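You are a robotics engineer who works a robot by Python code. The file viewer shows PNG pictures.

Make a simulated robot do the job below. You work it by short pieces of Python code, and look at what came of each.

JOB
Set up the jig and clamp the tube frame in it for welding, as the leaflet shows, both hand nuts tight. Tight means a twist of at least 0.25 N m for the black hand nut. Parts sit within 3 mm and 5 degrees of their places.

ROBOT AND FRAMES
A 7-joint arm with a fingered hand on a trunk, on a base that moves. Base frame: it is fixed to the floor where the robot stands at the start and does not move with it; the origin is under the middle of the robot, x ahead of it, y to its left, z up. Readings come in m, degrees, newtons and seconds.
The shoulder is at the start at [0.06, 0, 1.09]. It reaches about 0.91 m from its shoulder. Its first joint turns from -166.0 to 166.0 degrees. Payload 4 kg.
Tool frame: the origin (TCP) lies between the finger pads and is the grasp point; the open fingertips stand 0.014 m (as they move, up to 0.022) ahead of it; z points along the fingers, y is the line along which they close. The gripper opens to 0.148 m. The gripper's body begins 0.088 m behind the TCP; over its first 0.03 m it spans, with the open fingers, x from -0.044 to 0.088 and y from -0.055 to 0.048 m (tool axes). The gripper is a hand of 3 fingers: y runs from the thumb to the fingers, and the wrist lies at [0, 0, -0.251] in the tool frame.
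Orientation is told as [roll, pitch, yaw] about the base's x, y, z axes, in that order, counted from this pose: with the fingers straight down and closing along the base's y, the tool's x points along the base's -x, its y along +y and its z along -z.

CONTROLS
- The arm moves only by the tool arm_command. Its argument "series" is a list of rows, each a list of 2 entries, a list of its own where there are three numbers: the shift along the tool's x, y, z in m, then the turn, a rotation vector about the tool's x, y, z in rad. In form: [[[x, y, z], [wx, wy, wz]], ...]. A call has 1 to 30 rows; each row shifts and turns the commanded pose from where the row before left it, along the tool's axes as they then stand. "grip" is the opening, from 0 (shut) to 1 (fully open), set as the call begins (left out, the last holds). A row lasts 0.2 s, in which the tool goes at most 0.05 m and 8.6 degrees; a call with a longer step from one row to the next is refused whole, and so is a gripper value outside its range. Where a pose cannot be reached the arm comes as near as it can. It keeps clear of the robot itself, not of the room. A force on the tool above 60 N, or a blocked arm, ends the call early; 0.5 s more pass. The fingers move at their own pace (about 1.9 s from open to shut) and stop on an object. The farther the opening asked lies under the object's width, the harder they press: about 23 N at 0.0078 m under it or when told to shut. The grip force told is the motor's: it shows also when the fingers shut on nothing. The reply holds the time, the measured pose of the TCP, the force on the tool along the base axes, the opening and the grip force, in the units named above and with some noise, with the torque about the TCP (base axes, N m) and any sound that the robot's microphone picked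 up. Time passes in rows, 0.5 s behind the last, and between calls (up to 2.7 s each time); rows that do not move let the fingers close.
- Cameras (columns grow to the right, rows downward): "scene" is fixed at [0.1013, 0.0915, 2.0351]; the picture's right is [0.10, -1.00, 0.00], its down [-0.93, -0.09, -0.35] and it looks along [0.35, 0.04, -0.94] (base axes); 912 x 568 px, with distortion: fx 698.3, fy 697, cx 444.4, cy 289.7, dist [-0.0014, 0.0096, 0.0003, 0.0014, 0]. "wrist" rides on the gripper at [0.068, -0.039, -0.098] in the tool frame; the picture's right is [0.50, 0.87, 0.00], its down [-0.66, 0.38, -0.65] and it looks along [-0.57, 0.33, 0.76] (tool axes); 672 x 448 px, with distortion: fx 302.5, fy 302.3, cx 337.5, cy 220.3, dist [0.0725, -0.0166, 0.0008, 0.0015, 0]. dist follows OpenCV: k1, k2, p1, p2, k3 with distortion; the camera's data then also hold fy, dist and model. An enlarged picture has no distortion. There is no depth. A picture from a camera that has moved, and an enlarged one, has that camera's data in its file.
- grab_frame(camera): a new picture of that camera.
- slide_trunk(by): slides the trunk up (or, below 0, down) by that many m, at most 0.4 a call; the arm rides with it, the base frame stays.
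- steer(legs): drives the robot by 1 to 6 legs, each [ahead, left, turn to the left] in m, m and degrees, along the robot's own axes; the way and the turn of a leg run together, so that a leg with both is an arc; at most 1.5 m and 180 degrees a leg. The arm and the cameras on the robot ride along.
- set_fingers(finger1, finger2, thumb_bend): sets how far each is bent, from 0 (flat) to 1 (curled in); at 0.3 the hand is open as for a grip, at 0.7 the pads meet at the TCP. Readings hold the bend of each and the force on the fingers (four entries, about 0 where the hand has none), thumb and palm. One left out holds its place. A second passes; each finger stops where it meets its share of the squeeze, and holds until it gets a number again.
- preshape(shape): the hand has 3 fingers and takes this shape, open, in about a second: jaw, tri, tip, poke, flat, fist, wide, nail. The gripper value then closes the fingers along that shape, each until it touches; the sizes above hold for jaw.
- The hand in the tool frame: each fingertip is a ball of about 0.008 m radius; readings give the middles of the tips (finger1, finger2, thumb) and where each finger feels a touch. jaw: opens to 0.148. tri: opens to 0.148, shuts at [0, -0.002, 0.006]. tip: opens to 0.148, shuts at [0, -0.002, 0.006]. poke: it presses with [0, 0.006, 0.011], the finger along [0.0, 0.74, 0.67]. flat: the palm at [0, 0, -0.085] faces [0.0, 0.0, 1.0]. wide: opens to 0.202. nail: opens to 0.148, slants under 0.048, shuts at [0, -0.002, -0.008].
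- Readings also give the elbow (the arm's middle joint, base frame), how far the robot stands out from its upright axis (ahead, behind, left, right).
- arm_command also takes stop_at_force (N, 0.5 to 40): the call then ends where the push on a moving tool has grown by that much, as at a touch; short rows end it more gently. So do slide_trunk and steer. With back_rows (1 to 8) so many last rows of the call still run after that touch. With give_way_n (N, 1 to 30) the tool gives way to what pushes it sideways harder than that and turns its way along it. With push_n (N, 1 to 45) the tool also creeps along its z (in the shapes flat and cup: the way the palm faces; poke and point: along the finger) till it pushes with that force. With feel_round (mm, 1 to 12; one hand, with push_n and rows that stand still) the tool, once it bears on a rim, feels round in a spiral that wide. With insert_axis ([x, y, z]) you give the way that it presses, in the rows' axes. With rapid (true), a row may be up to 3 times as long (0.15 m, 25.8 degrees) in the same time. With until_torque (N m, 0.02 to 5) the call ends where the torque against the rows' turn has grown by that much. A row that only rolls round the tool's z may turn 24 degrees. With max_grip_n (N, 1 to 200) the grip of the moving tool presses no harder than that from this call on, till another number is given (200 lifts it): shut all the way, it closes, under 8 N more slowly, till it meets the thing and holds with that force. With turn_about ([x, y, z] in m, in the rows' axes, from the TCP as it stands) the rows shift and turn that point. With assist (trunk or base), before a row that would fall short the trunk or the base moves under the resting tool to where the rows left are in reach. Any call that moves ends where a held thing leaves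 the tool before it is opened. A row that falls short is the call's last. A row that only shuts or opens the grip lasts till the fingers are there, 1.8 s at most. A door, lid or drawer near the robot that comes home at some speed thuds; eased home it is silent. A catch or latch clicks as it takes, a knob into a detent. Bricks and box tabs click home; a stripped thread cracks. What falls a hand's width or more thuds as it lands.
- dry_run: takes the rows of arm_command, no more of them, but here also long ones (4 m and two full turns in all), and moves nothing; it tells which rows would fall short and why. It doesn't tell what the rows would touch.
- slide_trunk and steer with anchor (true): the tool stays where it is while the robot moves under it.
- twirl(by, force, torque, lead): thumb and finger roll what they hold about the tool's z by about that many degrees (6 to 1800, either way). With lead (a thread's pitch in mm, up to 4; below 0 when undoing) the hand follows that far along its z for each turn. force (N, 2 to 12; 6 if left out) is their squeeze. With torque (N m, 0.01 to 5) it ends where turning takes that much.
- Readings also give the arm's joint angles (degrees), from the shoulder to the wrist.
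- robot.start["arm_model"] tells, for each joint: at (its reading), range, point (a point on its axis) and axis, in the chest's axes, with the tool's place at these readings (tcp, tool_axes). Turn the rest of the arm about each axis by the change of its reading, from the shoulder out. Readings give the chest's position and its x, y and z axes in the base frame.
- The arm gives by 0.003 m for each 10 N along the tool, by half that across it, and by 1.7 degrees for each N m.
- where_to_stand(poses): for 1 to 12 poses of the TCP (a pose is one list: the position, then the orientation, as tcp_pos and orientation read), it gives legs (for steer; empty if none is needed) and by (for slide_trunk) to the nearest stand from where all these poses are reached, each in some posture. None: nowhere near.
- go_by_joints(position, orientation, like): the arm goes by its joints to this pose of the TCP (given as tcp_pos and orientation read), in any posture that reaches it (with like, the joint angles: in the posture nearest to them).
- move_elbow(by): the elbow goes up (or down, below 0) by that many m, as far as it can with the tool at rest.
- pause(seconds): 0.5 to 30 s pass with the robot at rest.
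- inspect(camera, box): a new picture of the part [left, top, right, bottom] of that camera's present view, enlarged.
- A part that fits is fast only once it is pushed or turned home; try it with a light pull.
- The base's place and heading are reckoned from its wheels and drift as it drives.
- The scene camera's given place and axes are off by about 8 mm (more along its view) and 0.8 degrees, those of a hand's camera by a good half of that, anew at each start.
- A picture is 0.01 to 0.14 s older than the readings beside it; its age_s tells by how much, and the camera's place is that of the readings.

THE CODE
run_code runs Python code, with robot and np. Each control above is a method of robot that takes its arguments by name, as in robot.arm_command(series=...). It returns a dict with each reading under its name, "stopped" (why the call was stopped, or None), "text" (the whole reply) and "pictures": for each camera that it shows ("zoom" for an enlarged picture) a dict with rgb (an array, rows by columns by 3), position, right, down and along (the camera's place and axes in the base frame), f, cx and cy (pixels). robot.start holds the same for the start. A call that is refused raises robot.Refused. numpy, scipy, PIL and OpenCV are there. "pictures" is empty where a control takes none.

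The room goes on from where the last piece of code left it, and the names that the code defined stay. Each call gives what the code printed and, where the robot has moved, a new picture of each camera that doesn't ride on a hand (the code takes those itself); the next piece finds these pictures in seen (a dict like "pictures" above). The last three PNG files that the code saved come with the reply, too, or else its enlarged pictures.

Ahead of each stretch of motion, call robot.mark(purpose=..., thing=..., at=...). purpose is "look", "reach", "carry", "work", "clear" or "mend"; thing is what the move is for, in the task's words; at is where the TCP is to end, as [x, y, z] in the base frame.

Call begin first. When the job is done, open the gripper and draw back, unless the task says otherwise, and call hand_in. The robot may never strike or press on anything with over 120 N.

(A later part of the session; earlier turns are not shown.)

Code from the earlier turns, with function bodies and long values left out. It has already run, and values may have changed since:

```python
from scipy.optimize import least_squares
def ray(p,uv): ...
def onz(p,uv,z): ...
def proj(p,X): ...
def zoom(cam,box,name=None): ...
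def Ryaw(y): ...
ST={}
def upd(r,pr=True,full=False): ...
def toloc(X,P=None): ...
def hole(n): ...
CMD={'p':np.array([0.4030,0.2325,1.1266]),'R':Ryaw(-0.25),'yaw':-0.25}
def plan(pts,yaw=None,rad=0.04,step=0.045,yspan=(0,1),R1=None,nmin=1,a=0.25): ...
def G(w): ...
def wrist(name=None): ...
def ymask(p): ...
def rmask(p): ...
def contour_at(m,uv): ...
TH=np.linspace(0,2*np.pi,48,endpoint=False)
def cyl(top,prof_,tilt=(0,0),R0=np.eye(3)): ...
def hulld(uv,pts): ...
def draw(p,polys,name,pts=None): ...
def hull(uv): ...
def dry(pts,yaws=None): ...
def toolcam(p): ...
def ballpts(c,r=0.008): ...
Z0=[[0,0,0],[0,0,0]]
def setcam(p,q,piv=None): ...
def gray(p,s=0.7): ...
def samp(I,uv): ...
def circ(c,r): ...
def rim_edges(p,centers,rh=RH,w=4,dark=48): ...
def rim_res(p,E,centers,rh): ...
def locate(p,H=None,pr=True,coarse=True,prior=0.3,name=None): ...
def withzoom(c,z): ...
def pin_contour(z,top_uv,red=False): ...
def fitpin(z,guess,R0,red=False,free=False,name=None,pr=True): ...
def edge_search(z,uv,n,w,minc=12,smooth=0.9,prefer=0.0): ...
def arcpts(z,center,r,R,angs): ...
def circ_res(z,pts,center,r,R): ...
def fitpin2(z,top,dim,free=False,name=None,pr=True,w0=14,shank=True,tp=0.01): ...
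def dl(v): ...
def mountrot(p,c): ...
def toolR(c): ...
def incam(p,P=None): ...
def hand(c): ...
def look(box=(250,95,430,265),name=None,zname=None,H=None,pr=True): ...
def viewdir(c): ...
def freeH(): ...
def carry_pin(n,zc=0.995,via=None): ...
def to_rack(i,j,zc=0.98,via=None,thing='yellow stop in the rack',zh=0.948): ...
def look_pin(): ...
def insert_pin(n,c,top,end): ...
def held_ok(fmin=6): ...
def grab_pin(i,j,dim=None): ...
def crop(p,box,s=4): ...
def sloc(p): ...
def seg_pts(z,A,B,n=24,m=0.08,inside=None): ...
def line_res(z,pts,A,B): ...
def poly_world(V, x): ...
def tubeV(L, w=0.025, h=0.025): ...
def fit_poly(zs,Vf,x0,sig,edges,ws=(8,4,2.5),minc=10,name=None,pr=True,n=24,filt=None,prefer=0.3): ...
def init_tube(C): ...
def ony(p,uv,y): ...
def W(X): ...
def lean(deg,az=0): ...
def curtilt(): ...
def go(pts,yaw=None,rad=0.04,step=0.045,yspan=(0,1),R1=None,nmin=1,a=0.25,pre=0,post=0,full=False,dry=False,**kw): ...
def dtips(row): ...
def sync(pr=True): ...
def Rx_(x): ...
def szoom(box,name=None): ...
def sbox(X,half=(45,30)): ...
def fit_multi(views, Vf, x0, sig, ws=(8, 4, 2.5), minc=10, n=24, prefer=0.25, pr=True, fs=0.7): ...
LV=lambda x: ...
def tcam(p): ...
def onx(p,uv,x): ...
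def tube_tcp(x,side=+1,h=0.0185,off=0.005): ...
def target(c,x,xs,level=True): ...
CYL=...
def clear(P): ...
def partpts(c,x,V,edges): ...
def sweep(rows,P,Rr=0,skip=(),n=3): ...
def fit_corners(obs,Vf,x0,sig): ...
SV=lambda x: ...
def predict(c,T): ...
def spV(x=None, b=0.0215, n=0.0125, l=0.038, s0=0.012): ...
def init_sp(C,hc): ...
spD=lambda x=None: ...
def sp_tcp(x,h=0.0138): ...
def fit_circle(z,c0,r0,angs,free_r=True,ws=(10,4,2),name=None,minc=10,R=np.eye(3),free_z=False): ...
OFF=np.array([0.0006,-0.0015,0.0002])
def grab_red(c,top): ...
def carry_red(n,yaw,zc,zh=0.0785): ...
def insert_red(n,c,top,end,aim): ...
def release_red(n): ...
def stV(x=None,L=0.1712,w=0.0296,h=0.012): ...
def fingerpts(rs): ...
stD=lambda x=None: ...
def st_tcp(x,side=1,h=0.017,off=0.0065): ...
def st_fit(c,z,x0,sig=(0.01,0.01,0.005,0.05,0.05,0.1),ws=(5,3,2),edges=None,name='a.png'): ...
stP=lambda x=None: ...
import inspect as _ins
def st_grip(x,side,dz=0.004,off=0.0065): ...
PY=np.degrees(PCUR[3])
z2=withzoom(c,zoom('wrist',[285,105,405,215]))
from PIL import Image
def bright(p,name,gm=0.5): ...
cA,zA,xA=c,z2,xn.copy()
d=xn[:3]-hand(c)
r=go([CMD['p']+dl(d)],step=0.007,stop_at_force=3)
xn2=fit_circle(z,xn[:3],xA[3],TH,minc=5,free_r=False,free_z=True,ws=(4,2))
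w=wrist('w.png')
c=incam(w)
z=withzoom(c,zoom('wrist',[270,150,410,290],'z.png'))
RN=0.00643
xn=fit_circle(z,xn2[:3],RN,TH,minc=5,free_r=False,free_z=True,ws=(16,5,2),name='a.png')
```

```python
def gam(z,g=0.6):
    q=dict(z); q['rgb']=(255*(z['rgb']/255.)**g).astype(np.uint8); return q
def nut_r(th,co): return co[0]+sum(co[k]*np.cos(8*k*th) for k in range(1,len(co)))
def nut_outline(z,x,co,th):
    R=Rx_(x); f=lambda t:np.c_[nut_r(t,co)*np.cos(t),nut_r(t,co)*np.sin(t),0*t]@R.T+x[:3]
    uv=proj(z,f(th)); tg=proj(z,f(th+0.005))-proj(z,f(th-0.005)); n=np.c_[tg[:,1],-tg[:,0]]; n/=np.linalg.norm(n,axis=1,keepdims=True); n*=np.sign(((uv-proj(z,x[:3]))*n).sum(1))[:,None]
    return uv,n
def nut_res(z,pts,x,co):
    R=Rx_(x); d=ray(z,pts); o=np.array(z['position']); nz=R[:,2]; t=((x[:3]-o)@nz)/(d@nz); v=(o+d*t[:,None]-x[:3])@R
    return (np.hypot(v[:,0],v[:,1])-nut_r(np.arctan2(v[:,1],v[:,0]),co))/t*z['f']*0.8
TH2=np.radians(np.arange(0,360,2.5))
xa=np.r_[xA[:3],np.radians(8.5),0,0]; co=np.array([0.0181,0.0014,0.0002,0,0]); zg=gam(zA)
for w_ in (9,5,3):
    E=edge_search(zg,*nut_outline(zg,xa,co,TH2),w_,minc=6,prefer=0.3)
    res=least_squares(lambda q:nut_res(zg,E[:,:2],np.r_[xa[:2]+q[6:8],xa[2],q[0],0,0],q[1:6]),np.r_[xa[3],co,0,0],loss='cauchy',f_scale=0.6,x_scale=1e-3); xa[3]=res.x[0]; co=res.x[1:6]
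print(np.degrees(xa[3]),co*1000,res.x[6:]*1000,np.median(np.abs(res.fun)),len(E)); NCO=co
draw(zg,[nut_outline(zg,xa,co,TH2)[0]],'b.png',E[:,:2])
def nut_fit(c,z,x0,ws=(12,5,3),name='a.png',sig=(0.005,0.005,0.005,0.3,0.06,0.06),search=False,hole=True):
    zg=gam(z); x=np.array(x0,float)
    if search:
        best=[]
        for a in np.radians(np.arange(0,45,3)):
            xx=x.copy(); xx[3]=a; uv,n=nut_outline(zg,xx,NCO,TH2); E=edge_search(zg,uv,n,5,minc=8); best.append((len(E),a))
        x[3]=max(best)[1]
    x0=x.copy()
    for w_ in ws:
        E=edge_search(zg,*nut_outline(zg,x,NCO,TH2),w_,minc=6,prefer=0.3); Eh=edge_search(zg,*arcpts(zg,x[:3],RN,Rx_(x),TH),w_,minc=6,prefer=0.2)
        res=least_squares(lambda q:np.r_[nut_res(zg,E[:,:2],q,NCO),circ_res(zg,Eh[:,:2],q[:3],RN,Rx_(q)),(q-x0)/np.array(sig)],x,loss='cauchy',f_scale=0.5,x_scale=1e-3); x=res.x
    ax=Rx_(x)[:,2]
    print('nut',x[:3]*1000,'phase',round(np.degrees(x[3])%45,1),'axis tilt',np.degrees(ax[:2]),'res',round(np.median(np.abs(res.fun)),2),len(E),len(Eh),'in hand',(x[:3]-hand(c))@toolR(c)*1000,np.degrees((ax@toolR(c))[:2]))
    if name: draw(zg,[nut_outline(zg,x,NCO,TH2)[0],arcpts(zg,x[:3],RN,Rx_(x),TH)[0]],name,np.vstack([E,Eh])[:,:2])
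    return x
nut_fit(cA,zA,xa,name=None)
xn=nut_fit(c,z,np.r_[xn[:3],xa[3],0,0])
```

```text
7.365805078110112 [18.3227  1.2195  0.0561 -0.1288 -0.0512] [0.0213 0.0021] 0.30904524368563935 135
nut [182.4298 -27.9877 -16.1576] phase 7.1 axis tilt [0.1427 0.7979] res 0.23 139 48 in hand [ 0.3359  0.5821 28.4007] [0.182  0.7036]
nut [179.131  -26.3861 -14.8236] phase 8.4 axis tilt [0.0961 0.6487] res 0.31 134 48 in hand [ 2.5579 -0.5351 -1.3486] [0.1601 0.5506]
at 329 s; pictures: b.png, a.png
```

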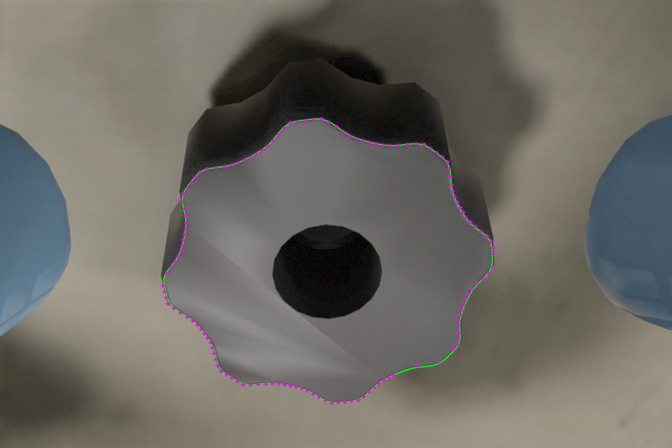

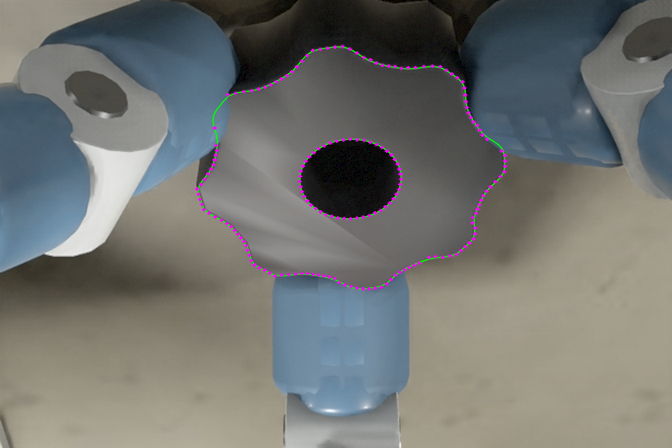

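```python
print(ST['joint angles'])
NIN=(xn[:3]-hand(c))@toolR(c); T_in=(NIN,toolR(c).T@Rx_(xn))
xs=xn.copy(); xs[4:]=0
t,yw,tl=target(c,xs,[0,0.05,0.081,xn[3]+np.radians(100)]); print(toloc(t-OFF),yw-PY,np.degrees(tl))
h0=toloc(CMD['p']-OFF)
pts=[W(h0+[0,0,0.10]),t+dl([0.03,-0.012,0.018]),t]
rows,p_,R_,y_=plan(pts,yw,0.05,0.04,(0.12,0.95),np.zeros(3),1,0.25); print(len(rows))
CYL[12]=(np.array([1.,1.]),0.02,-0.016)
assert sweep(rows,*fingerpts([24,24,24]))>0.005
txt=robot.dry_run(series=rows)['text']; print(txt[:100]); assert 'every row' in txt
robot.mark(purpose='carry',thing='black hand nut onto the left stud',at=W([0,0.05,0.073]).tolist())
go(pts,yw,rad=0.05,step=0.04,yspan=(0.12,0.95),R1=np.zeros(3))
print(ST['finger forces'],ST['fingertips'],ST['joint angles'],ST["joints allow a turn about the tool's z of"])
c,z=look(box=[270,150,410,290],H=freeH(),name='w.png',zname='z.png')
xn=nut_fit(c,z,predict(c,T_in))
```

```text
[11.7, 46.4, 10.2, 80.5, -9.2, 53.7, -64.0]
[-0.001   0.0546  0.0776] 70.00000000000001 [-0. -0. -0.]
20
clearance [('plate', (0.0117, 0)), ('cyl8', (0.0157, 19)), ('strapR', (0.0244, 0))]
every row is in reach
fingertips at the last pose, as now bent (base frame): [[0.466, 0.098, 0.973],
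t 333.2 stop None pos [0.4843 0.1158 0.9802] ori [0.0, 0.1, 74.8] F [-0.4, 0.4, -1.0] T [0.01, -0.01, 0.0] w 0.0346 gf 15.8 snd None
  rows 20 meas-cmd mm [0.9792 1.3756 2.8925]
[15.8, 12.7, 0.0, 0.1, 13.7, 0.1] [[0.0224, 0.0132, 0.006], [-0.0212, 0.0104, 0.0055], [-0.0003, -0.0233, 0.0057]] [31.9, 11.9, 37.7, 121.6, -9.7, 49.3, -153.5] [340.0, -20.0]
locate failed all the input array dimensions except for the concatenation axis must match exactly, but along dimension 0, the array at index 0 has size 144 and the array at index 2 has size 32
hand in plate frame [ 1.1761 53.2333 78.6572] tilt [ 0.1247 -0.2124]  cmd-hand [-1.6776 -0.2932 -0.8778]
nut [ 0.6937 50.5058 80.1018] phase 19.2 axis tilt [-0.5822 -0.0424] res 0.37 129 47 in hand [ 2.7322 -0.4831 -1.4355] [0.3958 0.3429]
at 333 s; pictures: scene, w.png, z.png, a.png
```

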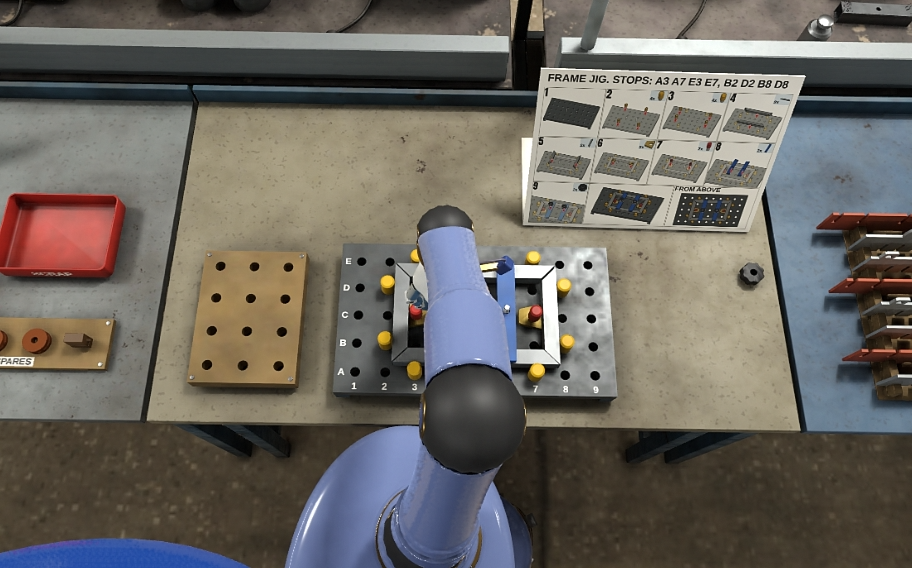

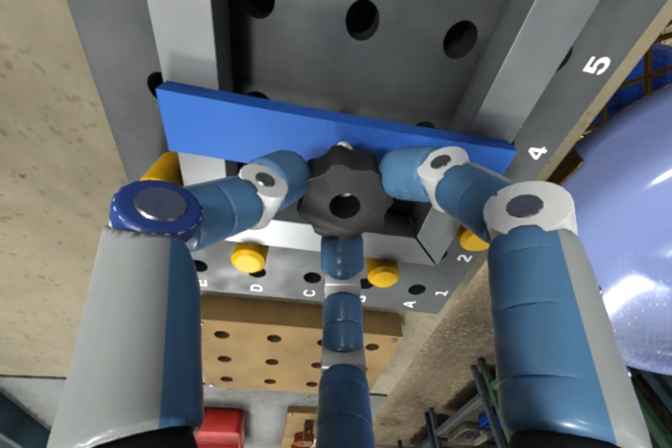

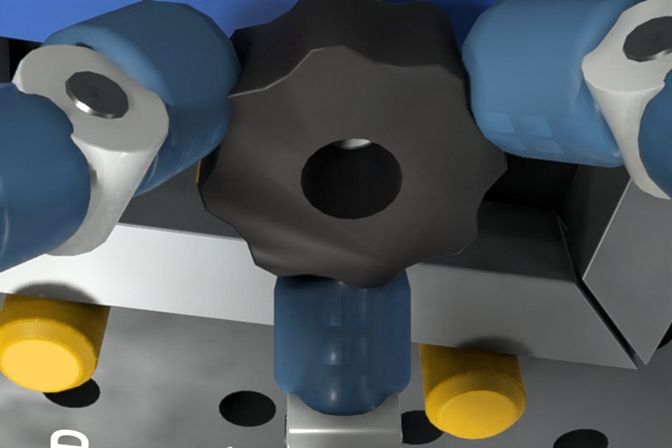

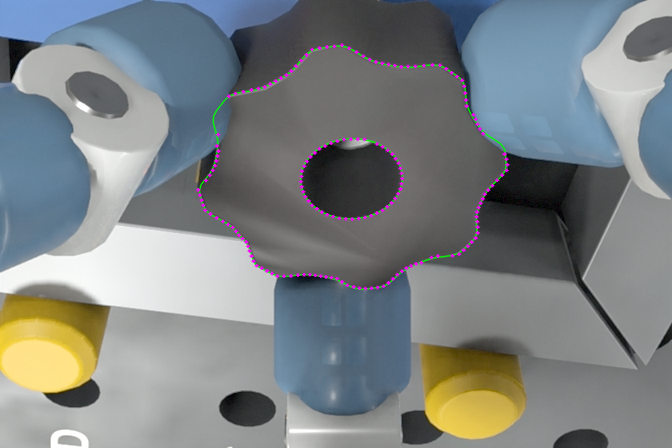

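```python
THN=np.radians(np.arange(0,360,2.5)); TH2=np.linspace(0,2*np.pi,32,endpoint=False)
src=_ins.getsource(nut_fit).replace('TH2','THN'); exec(src)
c,z=look(box=[270,150,410,290],H=freeH(),name='w.png')
xn=nut_fit(c,z,predict(c,T_in),name=None)
draw(c,[],'a.png',c['E'][:,:2])
zz=withzoom(c,zoom('wrist',[300,115,390,175])); bright(zz,'z.png',0.6)
draw(zz,[arcpts(zz,np.array([0,0.05,h]),0.005,np.eye(3),TH)[0] for h in (0.037,0.045,0.052)],'b.png')
```

```text
locate: holes 8 dq mm [-0.7013  1.2789 -0.2327] deg [0.0922 0.0057 0.109 ] rh 8.01 res 0.148
hand in plate frame [ 0.319  54.6401 78.5497] tilt [ 0.1194 -0.12  ]  cmd-hand [-0.7075 -1.6246 -0.7703]
nut [-0.1509 51.8913 80.0191] phase 19.4 axis tilt [-0.5605 -0.1035] res 0.36 130 47 in hand [ 2.7468 -0.496  -1.4646] [0.3601 0.3389]
at 333 s; pictures: a.png, z.png, b.png
```

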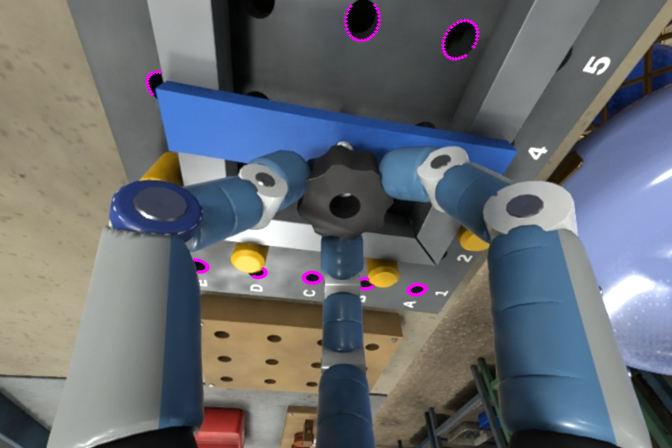

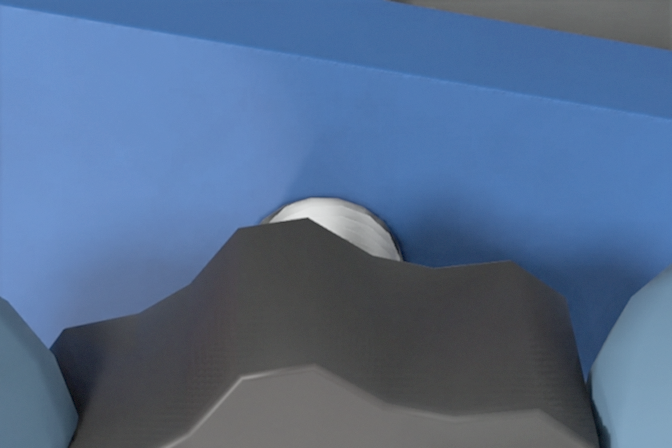

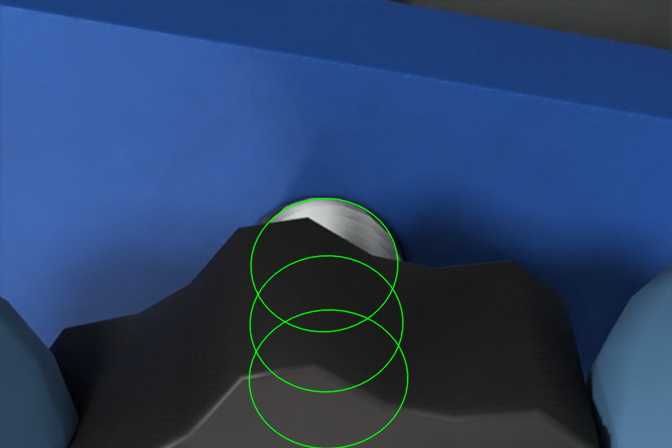

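```python
N2=np.array([0.098,-0.500,-0.016])
sz=szoom(sbox(N2,(40,25)),'s.png'); sg=gam(sz,0.8)
best=[]
u0=proj(sz,N2); print(u0, sz['f'])
xh=fit_circle(sg,N2,RN,TH,ws=(16,6,3),minc=3,name='b.png')
for a in np.radians(np.arange(0,45,5)):
    xx=np.r_[xh[:3],a,0,0]; sc=1.0
    for w_ in (8,5):
        E=edge_search(sg,*nut_outline(sg,xx,NCO*sc,THN),w_,minc=4,prefer=0.3,smooth=1.2)
        res=least_squares(lambda q:nut_res(sg,E[:,:2],np.r_[q[:2],xx[2],q[2],0,0],NCO*q[3]),np.r_[xx[:2],xx[3],sc],loss='cauchy',f_scale=0.6,x_scale=1e-3); xx[:2]=res.x[:2]; xx[3]=res.x[2]; sc=res.x[3]
    best.append((np.median(np.abs(res.fun)),sc,xx.copy(),E))
b_=min(best,key=lambda t:t[0]); print([round(t[0],2) for t in best],b_[1],b_[2])
draw(sg,[nut_outline(sg,b_[2],NCO*b_[1],THN)[0]],'a.png',b_[3][:,:2])
```

```text
[459.8903 289.9237] 7976.9
circle [  98.5172 -500.6016  -16.        6.4995] res 0.09 48
[np.float64(0.91), np.float64(0.64), np.float64(0.28), np.float64(0.3), np.float64(0.3), np.float64(0.28), np.float64(0.32), np.float64(1.31), np.float64(0.6)] 1.008013849699893 [ 0.0986 -0.5007 -0.016   0.3212  0.      0.    ]
at 333 s; pictures: s.png, b.png, a.png
```

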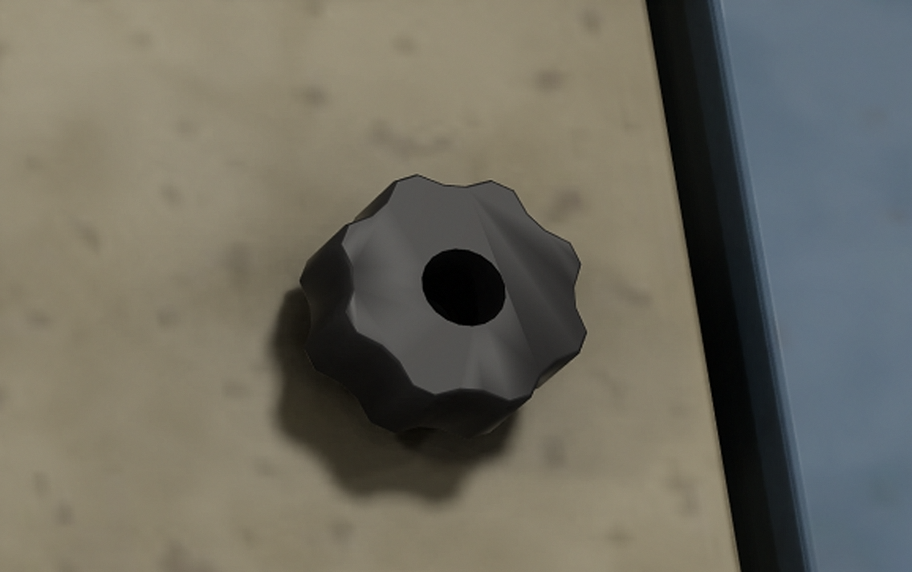

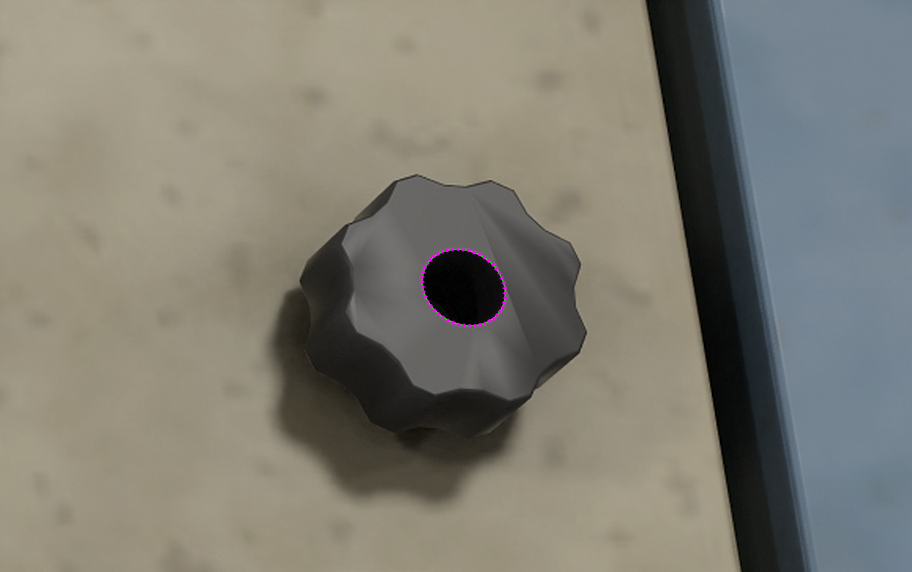

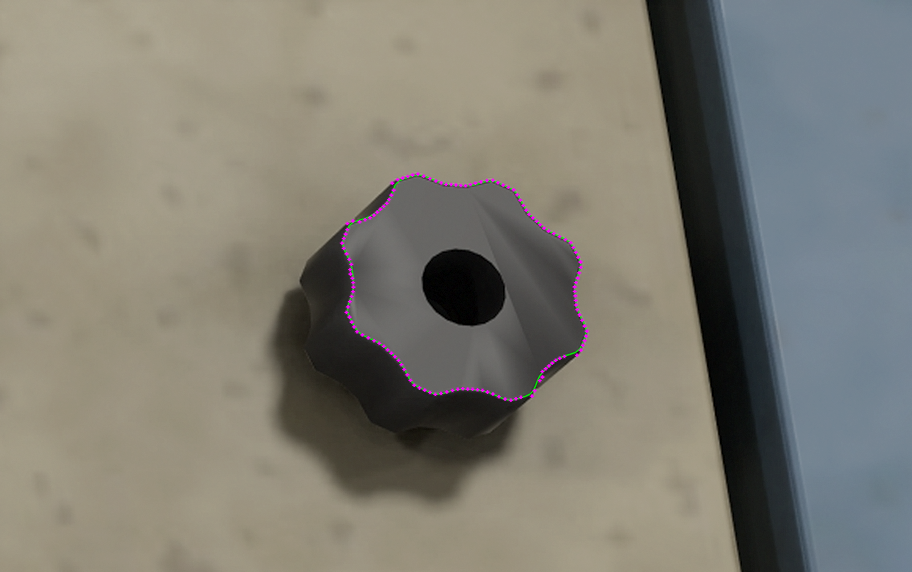

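```python
NCO=NCO*1.0095; RN=0.0065
xn=nut_fit(c,z,xn,name=None,ws=(5,3)); T_in=(toolR(c).T@(xn[:3]-hand(c)),toolR(c).T@Rx_(xn))
d=np.array([0,0.05,0.0770])-xn[:3]; print(d*1000)
t1=CMD['p']+dl(d); t2=t1+[0,0,-0.010]
r=go([t1,t2],rad=0.001,step=0.002,stop_at_force=3)
if r['stopped']: sync()
print(ST['finger forces'],ST['fingertips'])
c,z=look(box=[270,150,410,290],H=freeH(),name='w.png',zname='z.png')
xn=nut_fit(c,z,predict(c,T_in),name=None)
```

```text
nut [-0.3072 52.5896 79.1022] phase 19.4 axis tilt [-0.5797 -0.1041] res 0.36 130 47 in hand [ 2.142  -0.1092 -0.5495] [0.3672 0.3568]
[ 0.3072 -2.5896 -2.1022]
t 335.4 stop None pos [0.4861 0.1122 0.9664] ori [0.0, 0.1, 74.7] F [0.3, 0.3, -0.5] T [-0.01, 0.03, -0.03] w 0.0345 gf 16.2 snd None
  rows 9 meas-cmd mm [2.2596 0.3311 1.1947]
[16.1, 13.1, 0.0, 0.0, 13.0, 0.0] [[0.0206, 0.013, 0.0068], [-0.0212, 0.0104, 0.0055], [-0.0003, -0.0233, 0.0057]]
locate: holes 5 dq mm [-2.1101  0.2644 -0.5162] deg [-0.0945 -0.0187  0.0661] rh 8.07 res 0.136
hand in plate frame [ 0.9261 51.2806 66.1859] tilt [ 0.054  -0.1163]  cmd-hand [-1.0698 -0.8821 -0.5087]
nut [ 0.249  49.3233 66.6316] phase 19.2 axis tilt [-0.0171 -0.2473] res 0.32 131 47 in hand [ 2.0715 -0.0321 -0.4424] [ 0.3292 -0.1587]
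at 335 s; pictures: scene, w.png, z.png
```

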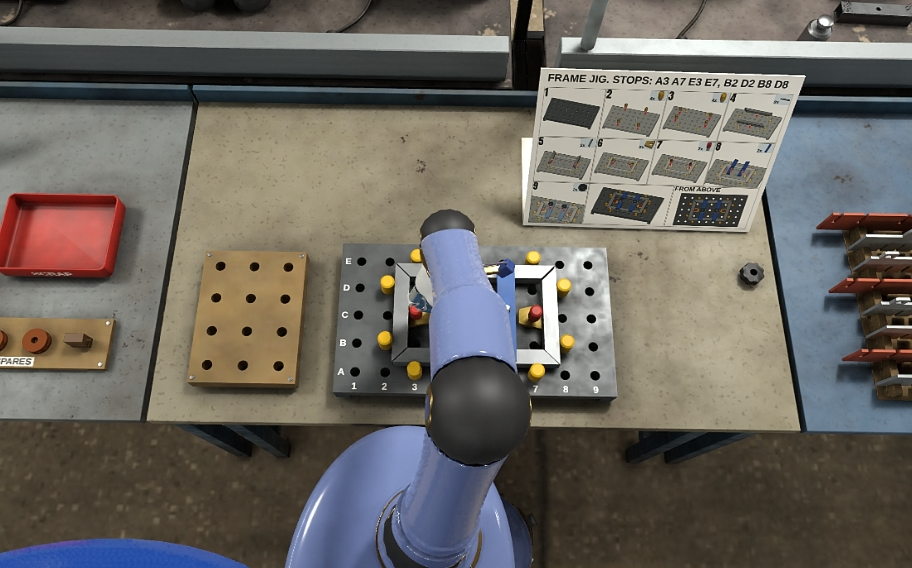

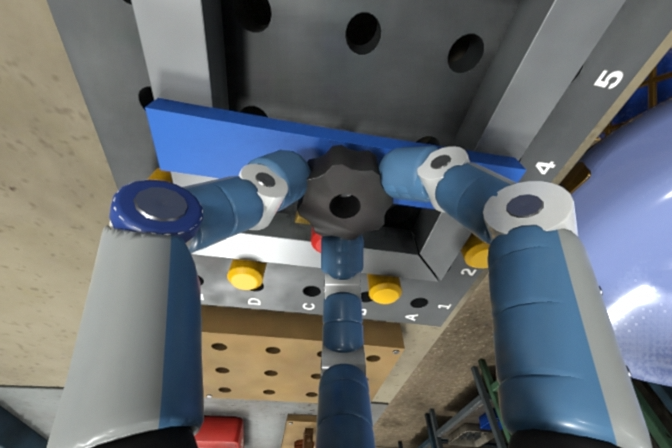

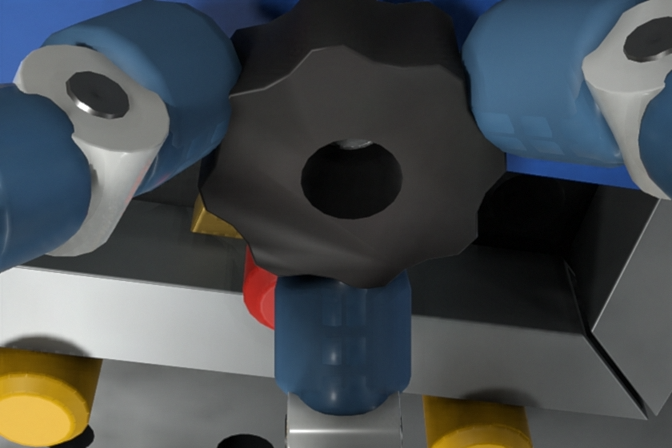

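```python
r=go([CMD['p']+dl([-0.0002,0.0005,-0.009])],step=0.0015,stop_at_force=3,a=0.1)
if r['stopped']: sync()
print(ST['finger forces'],ST['fingertips'])
c,z=look(box=[270,150,410,290],H=freeH(),name='w.png',zname='z.png')
xn=nut_fit(c,z,predict(c,T_in),name=None)
```

```text
t 336.7 stop stopped in row 4: the force on the tool changed by as much as was asked; the commanded pose now lies on the row's line, as far along as the tool got pos [0.4844 0.1121 0.9649] ori [0.0, 0.1, 74.8] F [-0.1, -0.7, 1.3] T [-0.01, 0.02, -0.02] w 0.0345 gf 15.9 snd None
  rows 7 meas-cmd mm [ 0.8002 -0.2507  8.6947]
sync: moved belief by [ 1.3129 -0.7816  9.1693] deg [ 0.0737  0.0147 -0.0546] meas-cmd [-0.5127  0.5309 -0.4746]
[17.2, 13.6, 0.0, 0.0, 13.5, 0.1] [[0.0206, 0.013, 0.0068], [-0.0212, 0.0104, 0.0055], [-0.0003, -0.0233, 0.0057]]
locate: holes 5 dq mm [-0.8339  1.2295 -1.3857] deg [-0.0289 -0.0417  0.0696] rh 8.08 res 0.128
hand in plate frame [ 0.5533 51.504  64.954 ] tilt [ 0.0815 -0.157 ]  cmd-hand [ 0.3926 -1.3737  0.8925]
nut [-0.0513 49.593  65.4666] phase 19.2 axis tilt [ 0.2635 -0.0044] res 0.34 130 46 in hand [ 2.0037 -0.084  -0.5083] [ 0.0341 -0.3794]
at 337 s; pictures: scene, w.png, z.png
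```

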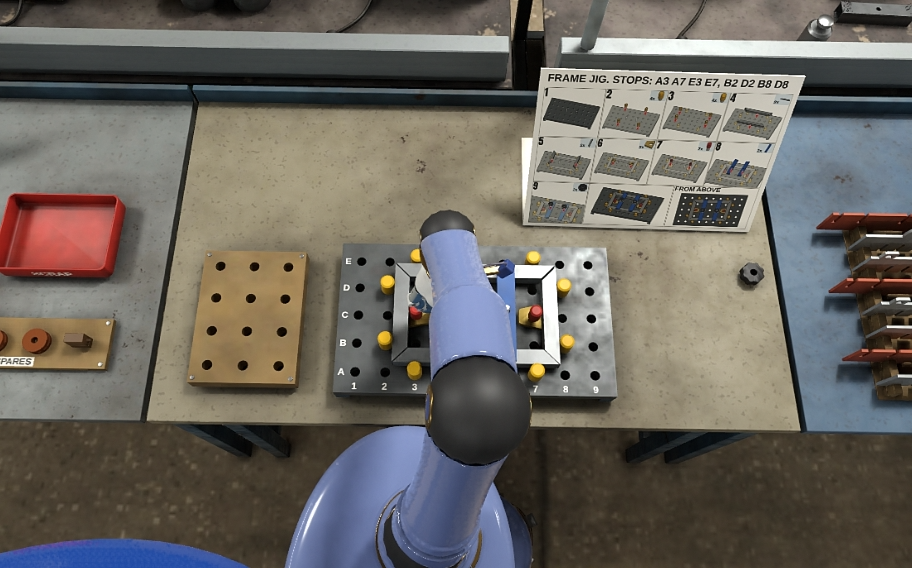

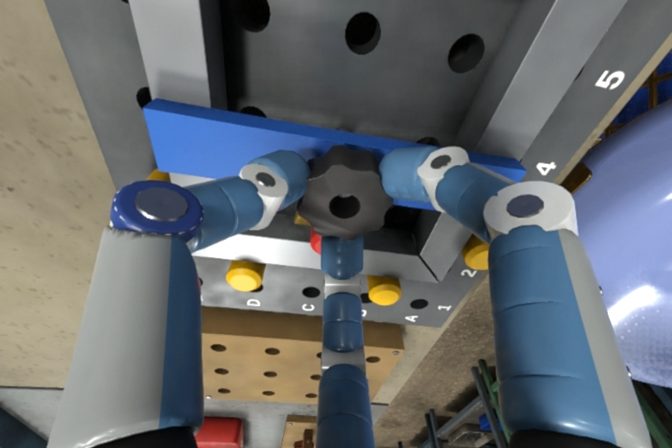

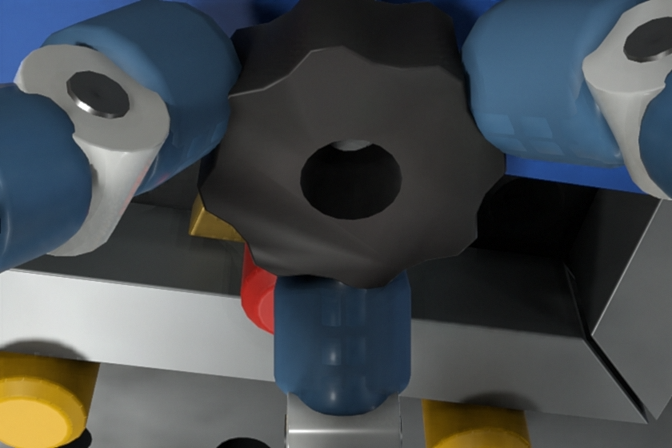

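```python
robot.mark(purpose='work',thing='screw down the left hand nut',at=W([0,0.05,0.058]).tolist())
def roll_rows(total,mx=23.9,dz=0.0):
    s=np.sign(total); T=abs(total)
    for n in range(2,31):
        wgt=np.minimum(1,np.minimum(np.arange(1,n+1),np.arange(n,0,-1))/2.5); a=wgt/wgt.sum()*T
        if a.max()<=mx: break
    return [[[0,0,float(dz*ai/T)],[0,0,float(s*np.radians(ai))]] for ai in a]
def lim(): return ST["joints allow a turn about the tool's z of"]
print(lim(),ST['joint angles'])
NIN=T_in[0]
try:
    r=upd(robot.arm_command(series=roll_rows(318),turn_about=[float(NIN[0]),float(NIN[1]),0.0],push_n=3,until_torque=0.3),full=True)
except robot.Refused as e: print('refused',e)
```

```text
[340.0, -70.0] [31.5, 13.6, 37.0, 122.4, -11.3, 47.1, -152.6]
t: 340.1
tcp_pos: [0.4837, 0.1116, 0.9631]
orientation: [-0.1, -0.1, 116.5]
contact_force: [-1.1, 1.0, -0.1]
ft_torque: [-0.03, 0.05, 0.02]
gripper_width: 0.0353
gripper_force: 16.1
shape: jaw
bend: [0.61, 0.62, 0.6]
finger forces: [17.0, 13.3, 0.0, 0.0, 13.4, 0.0]
fingertips: [[0.022, 0.0128, 0.0047], [-0.0191, 0.0123, 0.0049], [-0.0003, -0.0233, 0.0057]]
touch: [[0.0179, 0.01, 0.0049], [-0.0143, 0.0102, 0.0051], [0.001, -0.0196, 0.0053]]
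joint angles: [-11.1, 11.3, -10.4, 122.8, 3.0, 46.0, 152.1]
elbow: [0.2264, 0.115, 1.4105]
joints allow a turn about the tool's z of: [20.0, -360.0]
trunk travel left (down, up): [-0.524, 0.066]
robot x, y, heading: [0.0654, 0.1017, -0.2]
stands out: [0.512, 0.333, 0.327, 0.327]
chest position: [0.0647, 0.103, 1.089]
chest axes: [[1.0, -0.0037, 0.0], [0.0037, 1.0, 0.0], [0.0, 0.0, 1.0]]
at 340 s; pictures: scene
```

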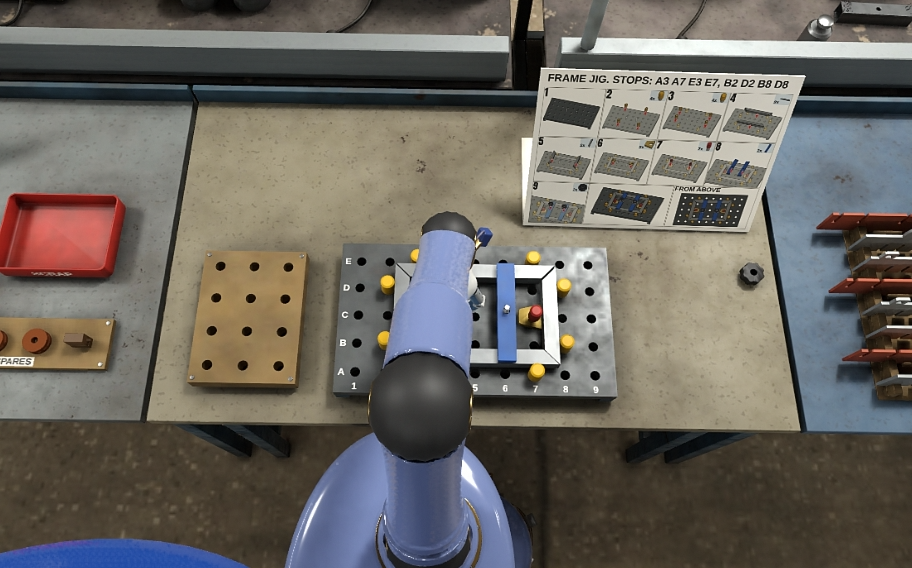

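```python
CMD['yaw']-=318; sync()
c,z=look(box=[270,150,410,290],H=freeH(),name='w.png',zname='z.png')
xn=nut_fit(c,z,predict(c,T_in),name='a.png')
```

```text
sync: moved belief by [-0.7229  0.5131 -2.899 ] deg [-0.025  -0.04   42.0163] meas-cmd [-0.4898 -0.4823  0.6244]
locate: holes 7 dq mm [-0.3015  1.7311 -0.7882] deg [-0.0431 -0.0121  0.1823] rh 8.06 res 0.075
hand in plate frame [-0.3739 51.7644 63.5601] tilt [0.1192 0.1213]  cmd-hand [ 0.6152 -1.0437 -0.6126]
nut [ 0.2091 49.7374 64.1329] phase 16.9 axis tilt [ 0.0622 -0.2286] res 0.32 133 43 in hand [ 2.0978  0.2104 -0.5758] [ 0.1671 -0.1285]
at 340 s; pictures: scene, w.png, z.png, a.png
```

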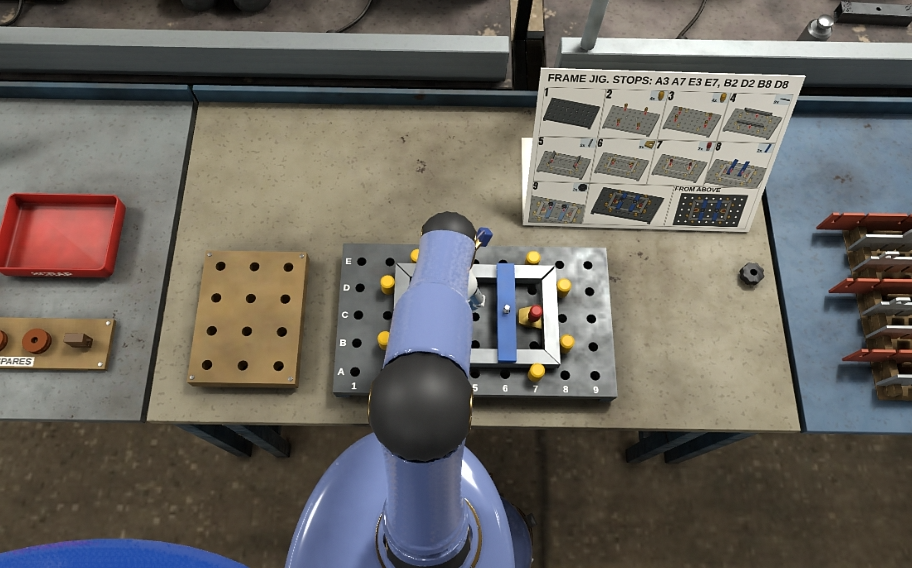

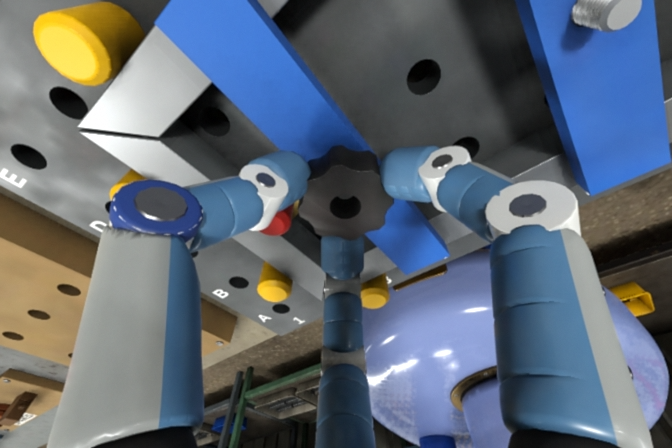

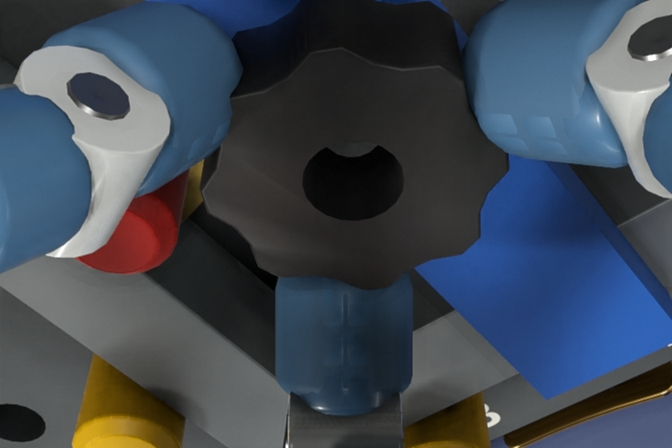

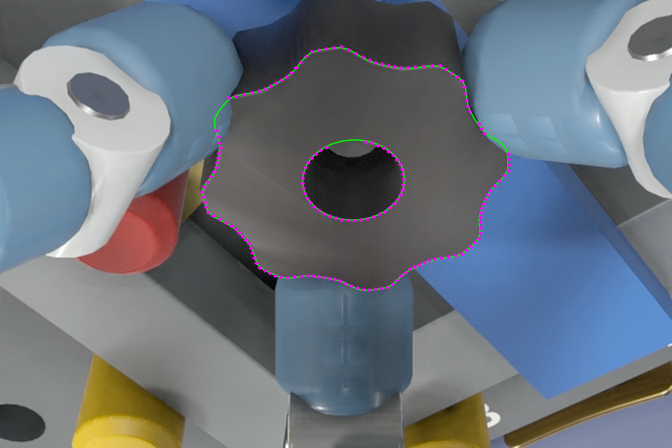

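```python
P_,Rr_=fingerpts([36,36,36]); m=9
for a in range(0,360,5):
    X=(P_@Ryaw(a).T)+[0,0.05,0.0555]; o=clear(X); m=min(m,min((v-Rr_).min() for k,v in o.items() if k!='cyl8'))
print('least clearance at the end height',m)
def nutlook(name=None):
    global c,z,xn,T_in
    c,z=look(box=[270,150,410,290],H=freeH(),name='w.png',zname='z.png',pr=False)
    xn=nut_fit(c,z,predict(c,T_in),name=name); T_in=(toolR(c).T@(xn[:3]-hand(c)),toolR(c).T@Rx_(xn)); print('  hand',hand(c)*1000)
def about(): return [float(T_in[0][0]),float(T_in[0][1]),0.0]
def windback(a=315):
    r=upd(robot.arm_command(series=[Z0]+roll_rows(-a),turn_about=about(),grip=G(0.052))); CMD['yaw']+=a
    assert not r['stopped'] and 'short' not in r['text'], r['text']
def stroke(a=315,tq=0.12,mx=23.9):
    r=upd(robot.arm_command(series=[Z0]+roll_rows(a,mx),turn_about=about(),grip=G(0.026),push_n=3,until_torque=tq)); CMD['yaw']-=a
    print('  ',ST['finger forces'],ST['joint angles'])
    return r
T_in=(toolR(c).T@(xn[:3]-hand(c)),toolR(c).T@Rx_(xn))
windback(); r=stroke(); nutlook('a.png')
```

```text
least clearance at the end height 0.003020815280171311
t 344.6 stop None pos [0.4849 0.1123 0.9629] ori [0.1, 0.2, 71.9] F [0.1, 0.7, -0.3] T [-0.02, -0.02, 0.05] w 0.0518 gf 0.0 snd None
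t 349.4 stop None pos [0.485  0.1129 0.9591] ori [-0.4, 0.0, 116.5] F [0.2, 0.4, 3.3] T [-0.05, -0.05, 0.04] w 0.0324 gf 15.5 snd None
   [17.8, 12.4, 0.0, 0.1, 16.3, 0.0] [-15.4, 11.8, -14.9, 123.2, 4.4, 45.1, 151.1]
nut [ 0.3087 49.661  63.0088] phase 19.2 axis tilt [-0.0806 -0.2112] res 0.31 139 41 in hand [ 2.6648  0.982  -3.0479] [ 0.3072 -0.242 ]
  hand [ 0.2522 52.5007 59.9612]
at 349 s; pictures: scene, w.png, z.png, a.png
```

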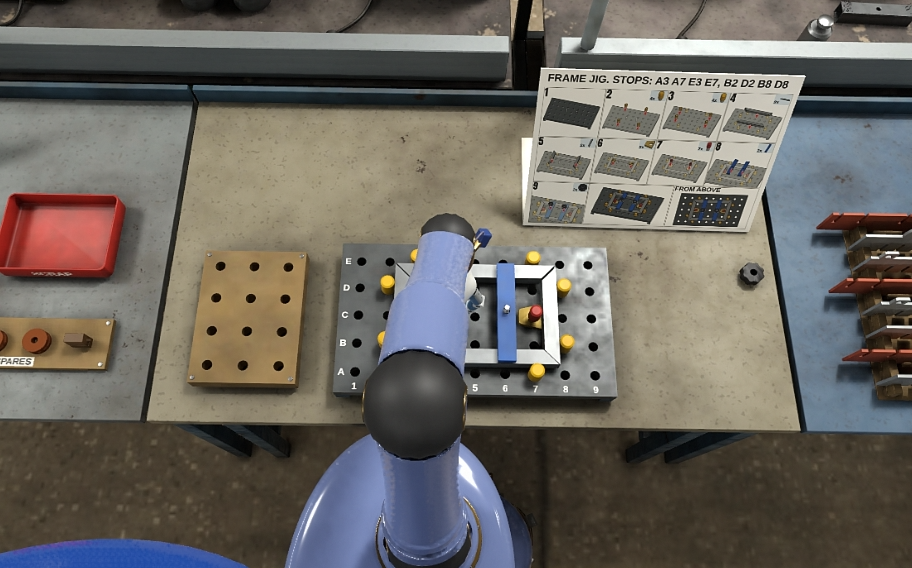

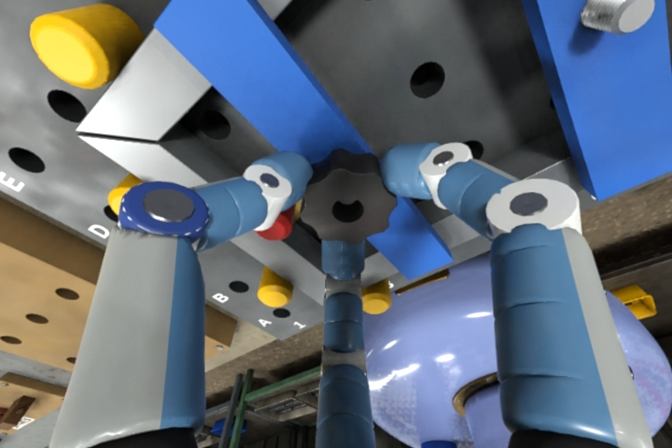

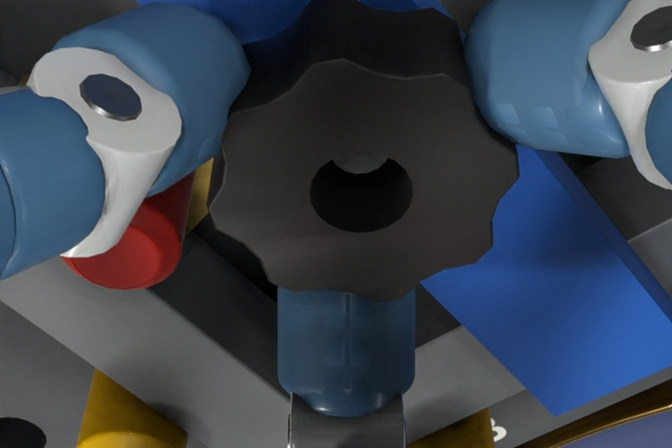

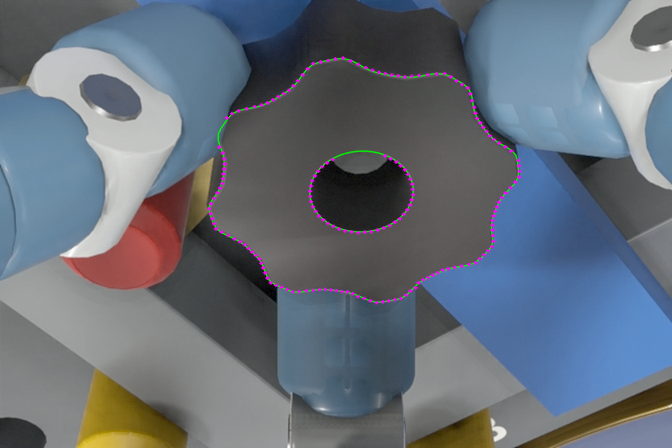

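```python
def windback(a=315,dz=0.0):
    r=upd(robot.arm_command(series=[Z0]+roll_rows(-a,dz=dz),turn_about=about(),grip=G(0.052))); CMD['yaw']+=a
    assert not r['stopped'] and 'short' not in r['text'], r['text']
def stroke(a=315,tq=0.12,mx=23.9,dz=0.0,**kw):
    r=upd(robot.arm_command(series=[Z0]+roll_rows(a,mx,dz=dz),turn_about=about(),grip=G(0.026),until_torque=tq,**kw)); CMD['yaw']-=a
    print('  ',ST['finger forces'],ST['joint angles'])
    return r
try:
    windback(dz=-0.0025); DZ=0.0013
except robot.Refused as e:
    print('refused',e); DZ=0; windback()
r=stroke(dz=DZ); nutlook('a.png')
```

```text
t 353.8 stop None pos [0.4862 0.1114 0.9626] ori [0.2, 0.0, 71.6] F [0.1, 0.7, 0.1] T [0.03, 0.01, 0.01] w 0.0519 gf 0.0 snd None
t 358.1 stop None pos [0.4839 0.1134 0.9604] ori [-0.2, -0.1, 116.8] F [1.2, 1.0, 0.5] T [-0.05, 0.02, 0.02] w 0.0328 gf 11.2 snd None
   [14.2, 11.6, 0.1, 0.0, 12.1, 0.1] [-16.8, 12.0, -16.5, 123.0, 5.0, 45.4, 150.1]
nut [ 0.3526 49.6536 61.7811] phase 20.3 axis tilt [-0.2275 -0.3192] res 0.28 138 42 in hand [ 2.8114  0.9536 -1.9251] [0.179  0.1523]
  hand [ 0.1847 52.6205 59.8605]
at 358 s; pictures: scene, w.png, z.png, a.png
```

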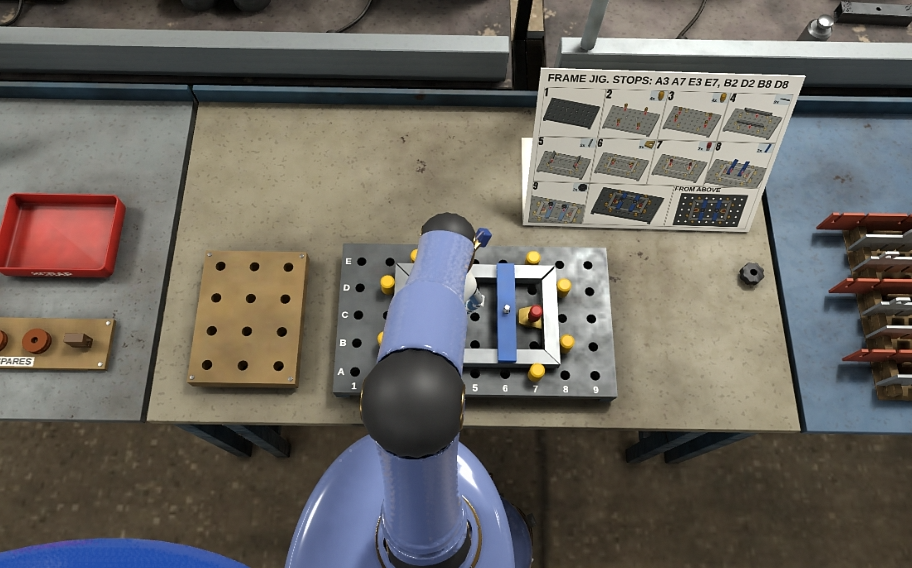

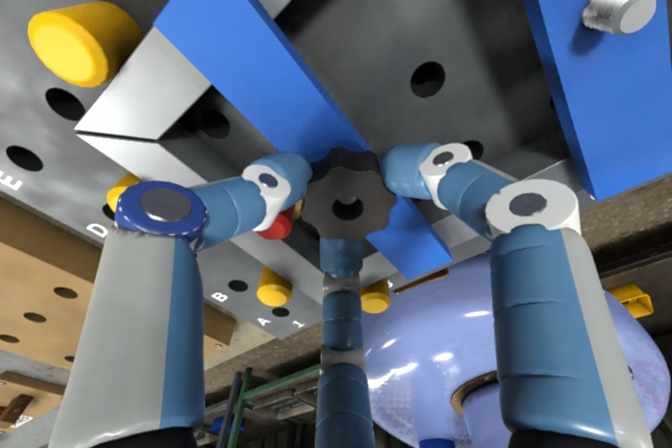

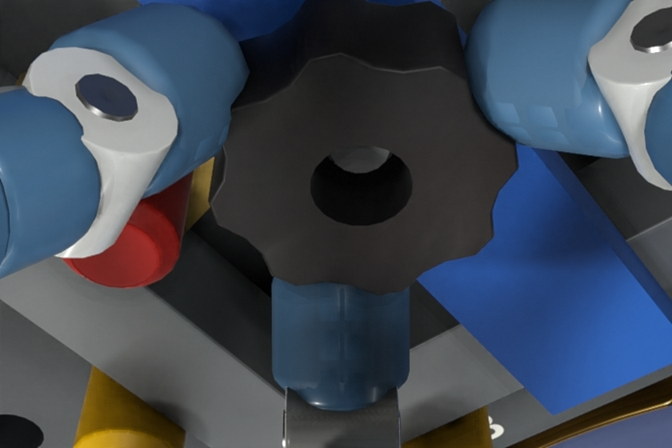

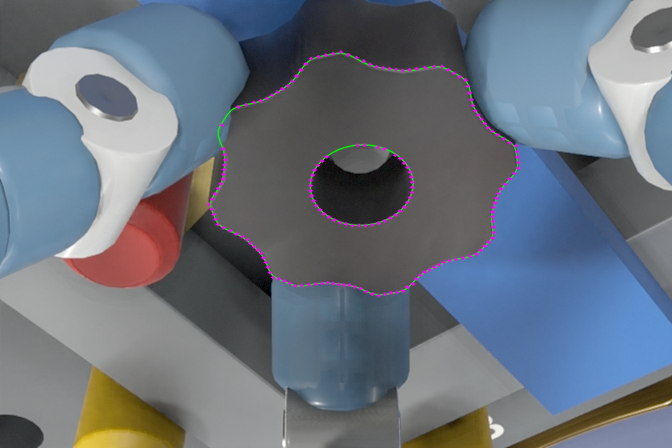

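```python
def stroke(a=315,tq=0.12,mx=23.9,dz=0.0013,w=0.023,**kw):
    r=upd(robot.arm_command(series=[Z0]+roll_rows(a,mx,dz=dz),turn_about=about(),grip=G(w),until_torque=tq,**kw)); CMD['yaw']-=a
    print('  ',ST['finger forces'],ST['joint angles'])
    return r
for k in range(2):
    windback(dz=float(np.clip(T_in[0][2]-0.0002,-0.003,0.001)))
    r=stroke(); nutlook()
    if r['stopped']: break
```

```text
t 362.6 stop None pos [0.4859 0.1116 0.9629] ori [-0.1, 0.0, 71.9] F [0.2, 0.1, -0.2] T [0.0, 0.01, 0.02] w 0.0525 gf 0.0 snd None
t 367.0 stop None pos [0.4847 0.1109 0.9614] ori [-0.2, 0.0, 116.5] F [1.7, 0.5, -0.1] T [-0.06, 0.01, 0.03] w 0.0328 gf 11.9 snd None
   [13.3, 10.2, 0.1, 0.0, 11.8, 0.0] [-17.8, 12.0, -17.8, 122.9, 5.2, 45.7, 150.1]
nut [ 0.3338 49.6394 60.4147] phase 20.6 axis tilt [-0.108  -0.1175] res 0.35 127 45 in hand [1.8437 0.8597 0.8892] [ 0.1121 -0.0493]
  hand [ 0.4449 51.67   61.3054]
t 371.4 stop None pos [0.4856 0.1116 0.9602] ori [0.3, -0.2, 71.9] F [-0.2, -0.5, -0.2] T [-0.01, 0.03, 0.02] w 0.0522 gf 0.1 snd None
t 375.4 stop stopped in row 15: the torque grew by the amount asked; the commanded pose is now the measured one pos [0.4831 0.1114 0.9583] ori [-0.2, -0.1, 169.6] F [4.9, -1.0, -0.2] T [-0.03, 0.05, 0.06] w 0.0358 gf 15.8 snd None
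   [14.2, 12.7, 0.1, 0.0, 11.1, 0.0] [-9.9, 11.7, -9.1, 123.3, 2.8, 45.2, 99.1]
nut [ 0.5103 49.9877 59.3577] phase 33.3 axis tilt [-0.2504  0.23  ] res 0.35 131 48 in hand [ 2.0327  1.1946 -0.6172] [-0.3015 -0.3979]
  hand [-1.1407 51.6727 58.7455]
at 375 s; pictures: scene, w.png, z.png
```

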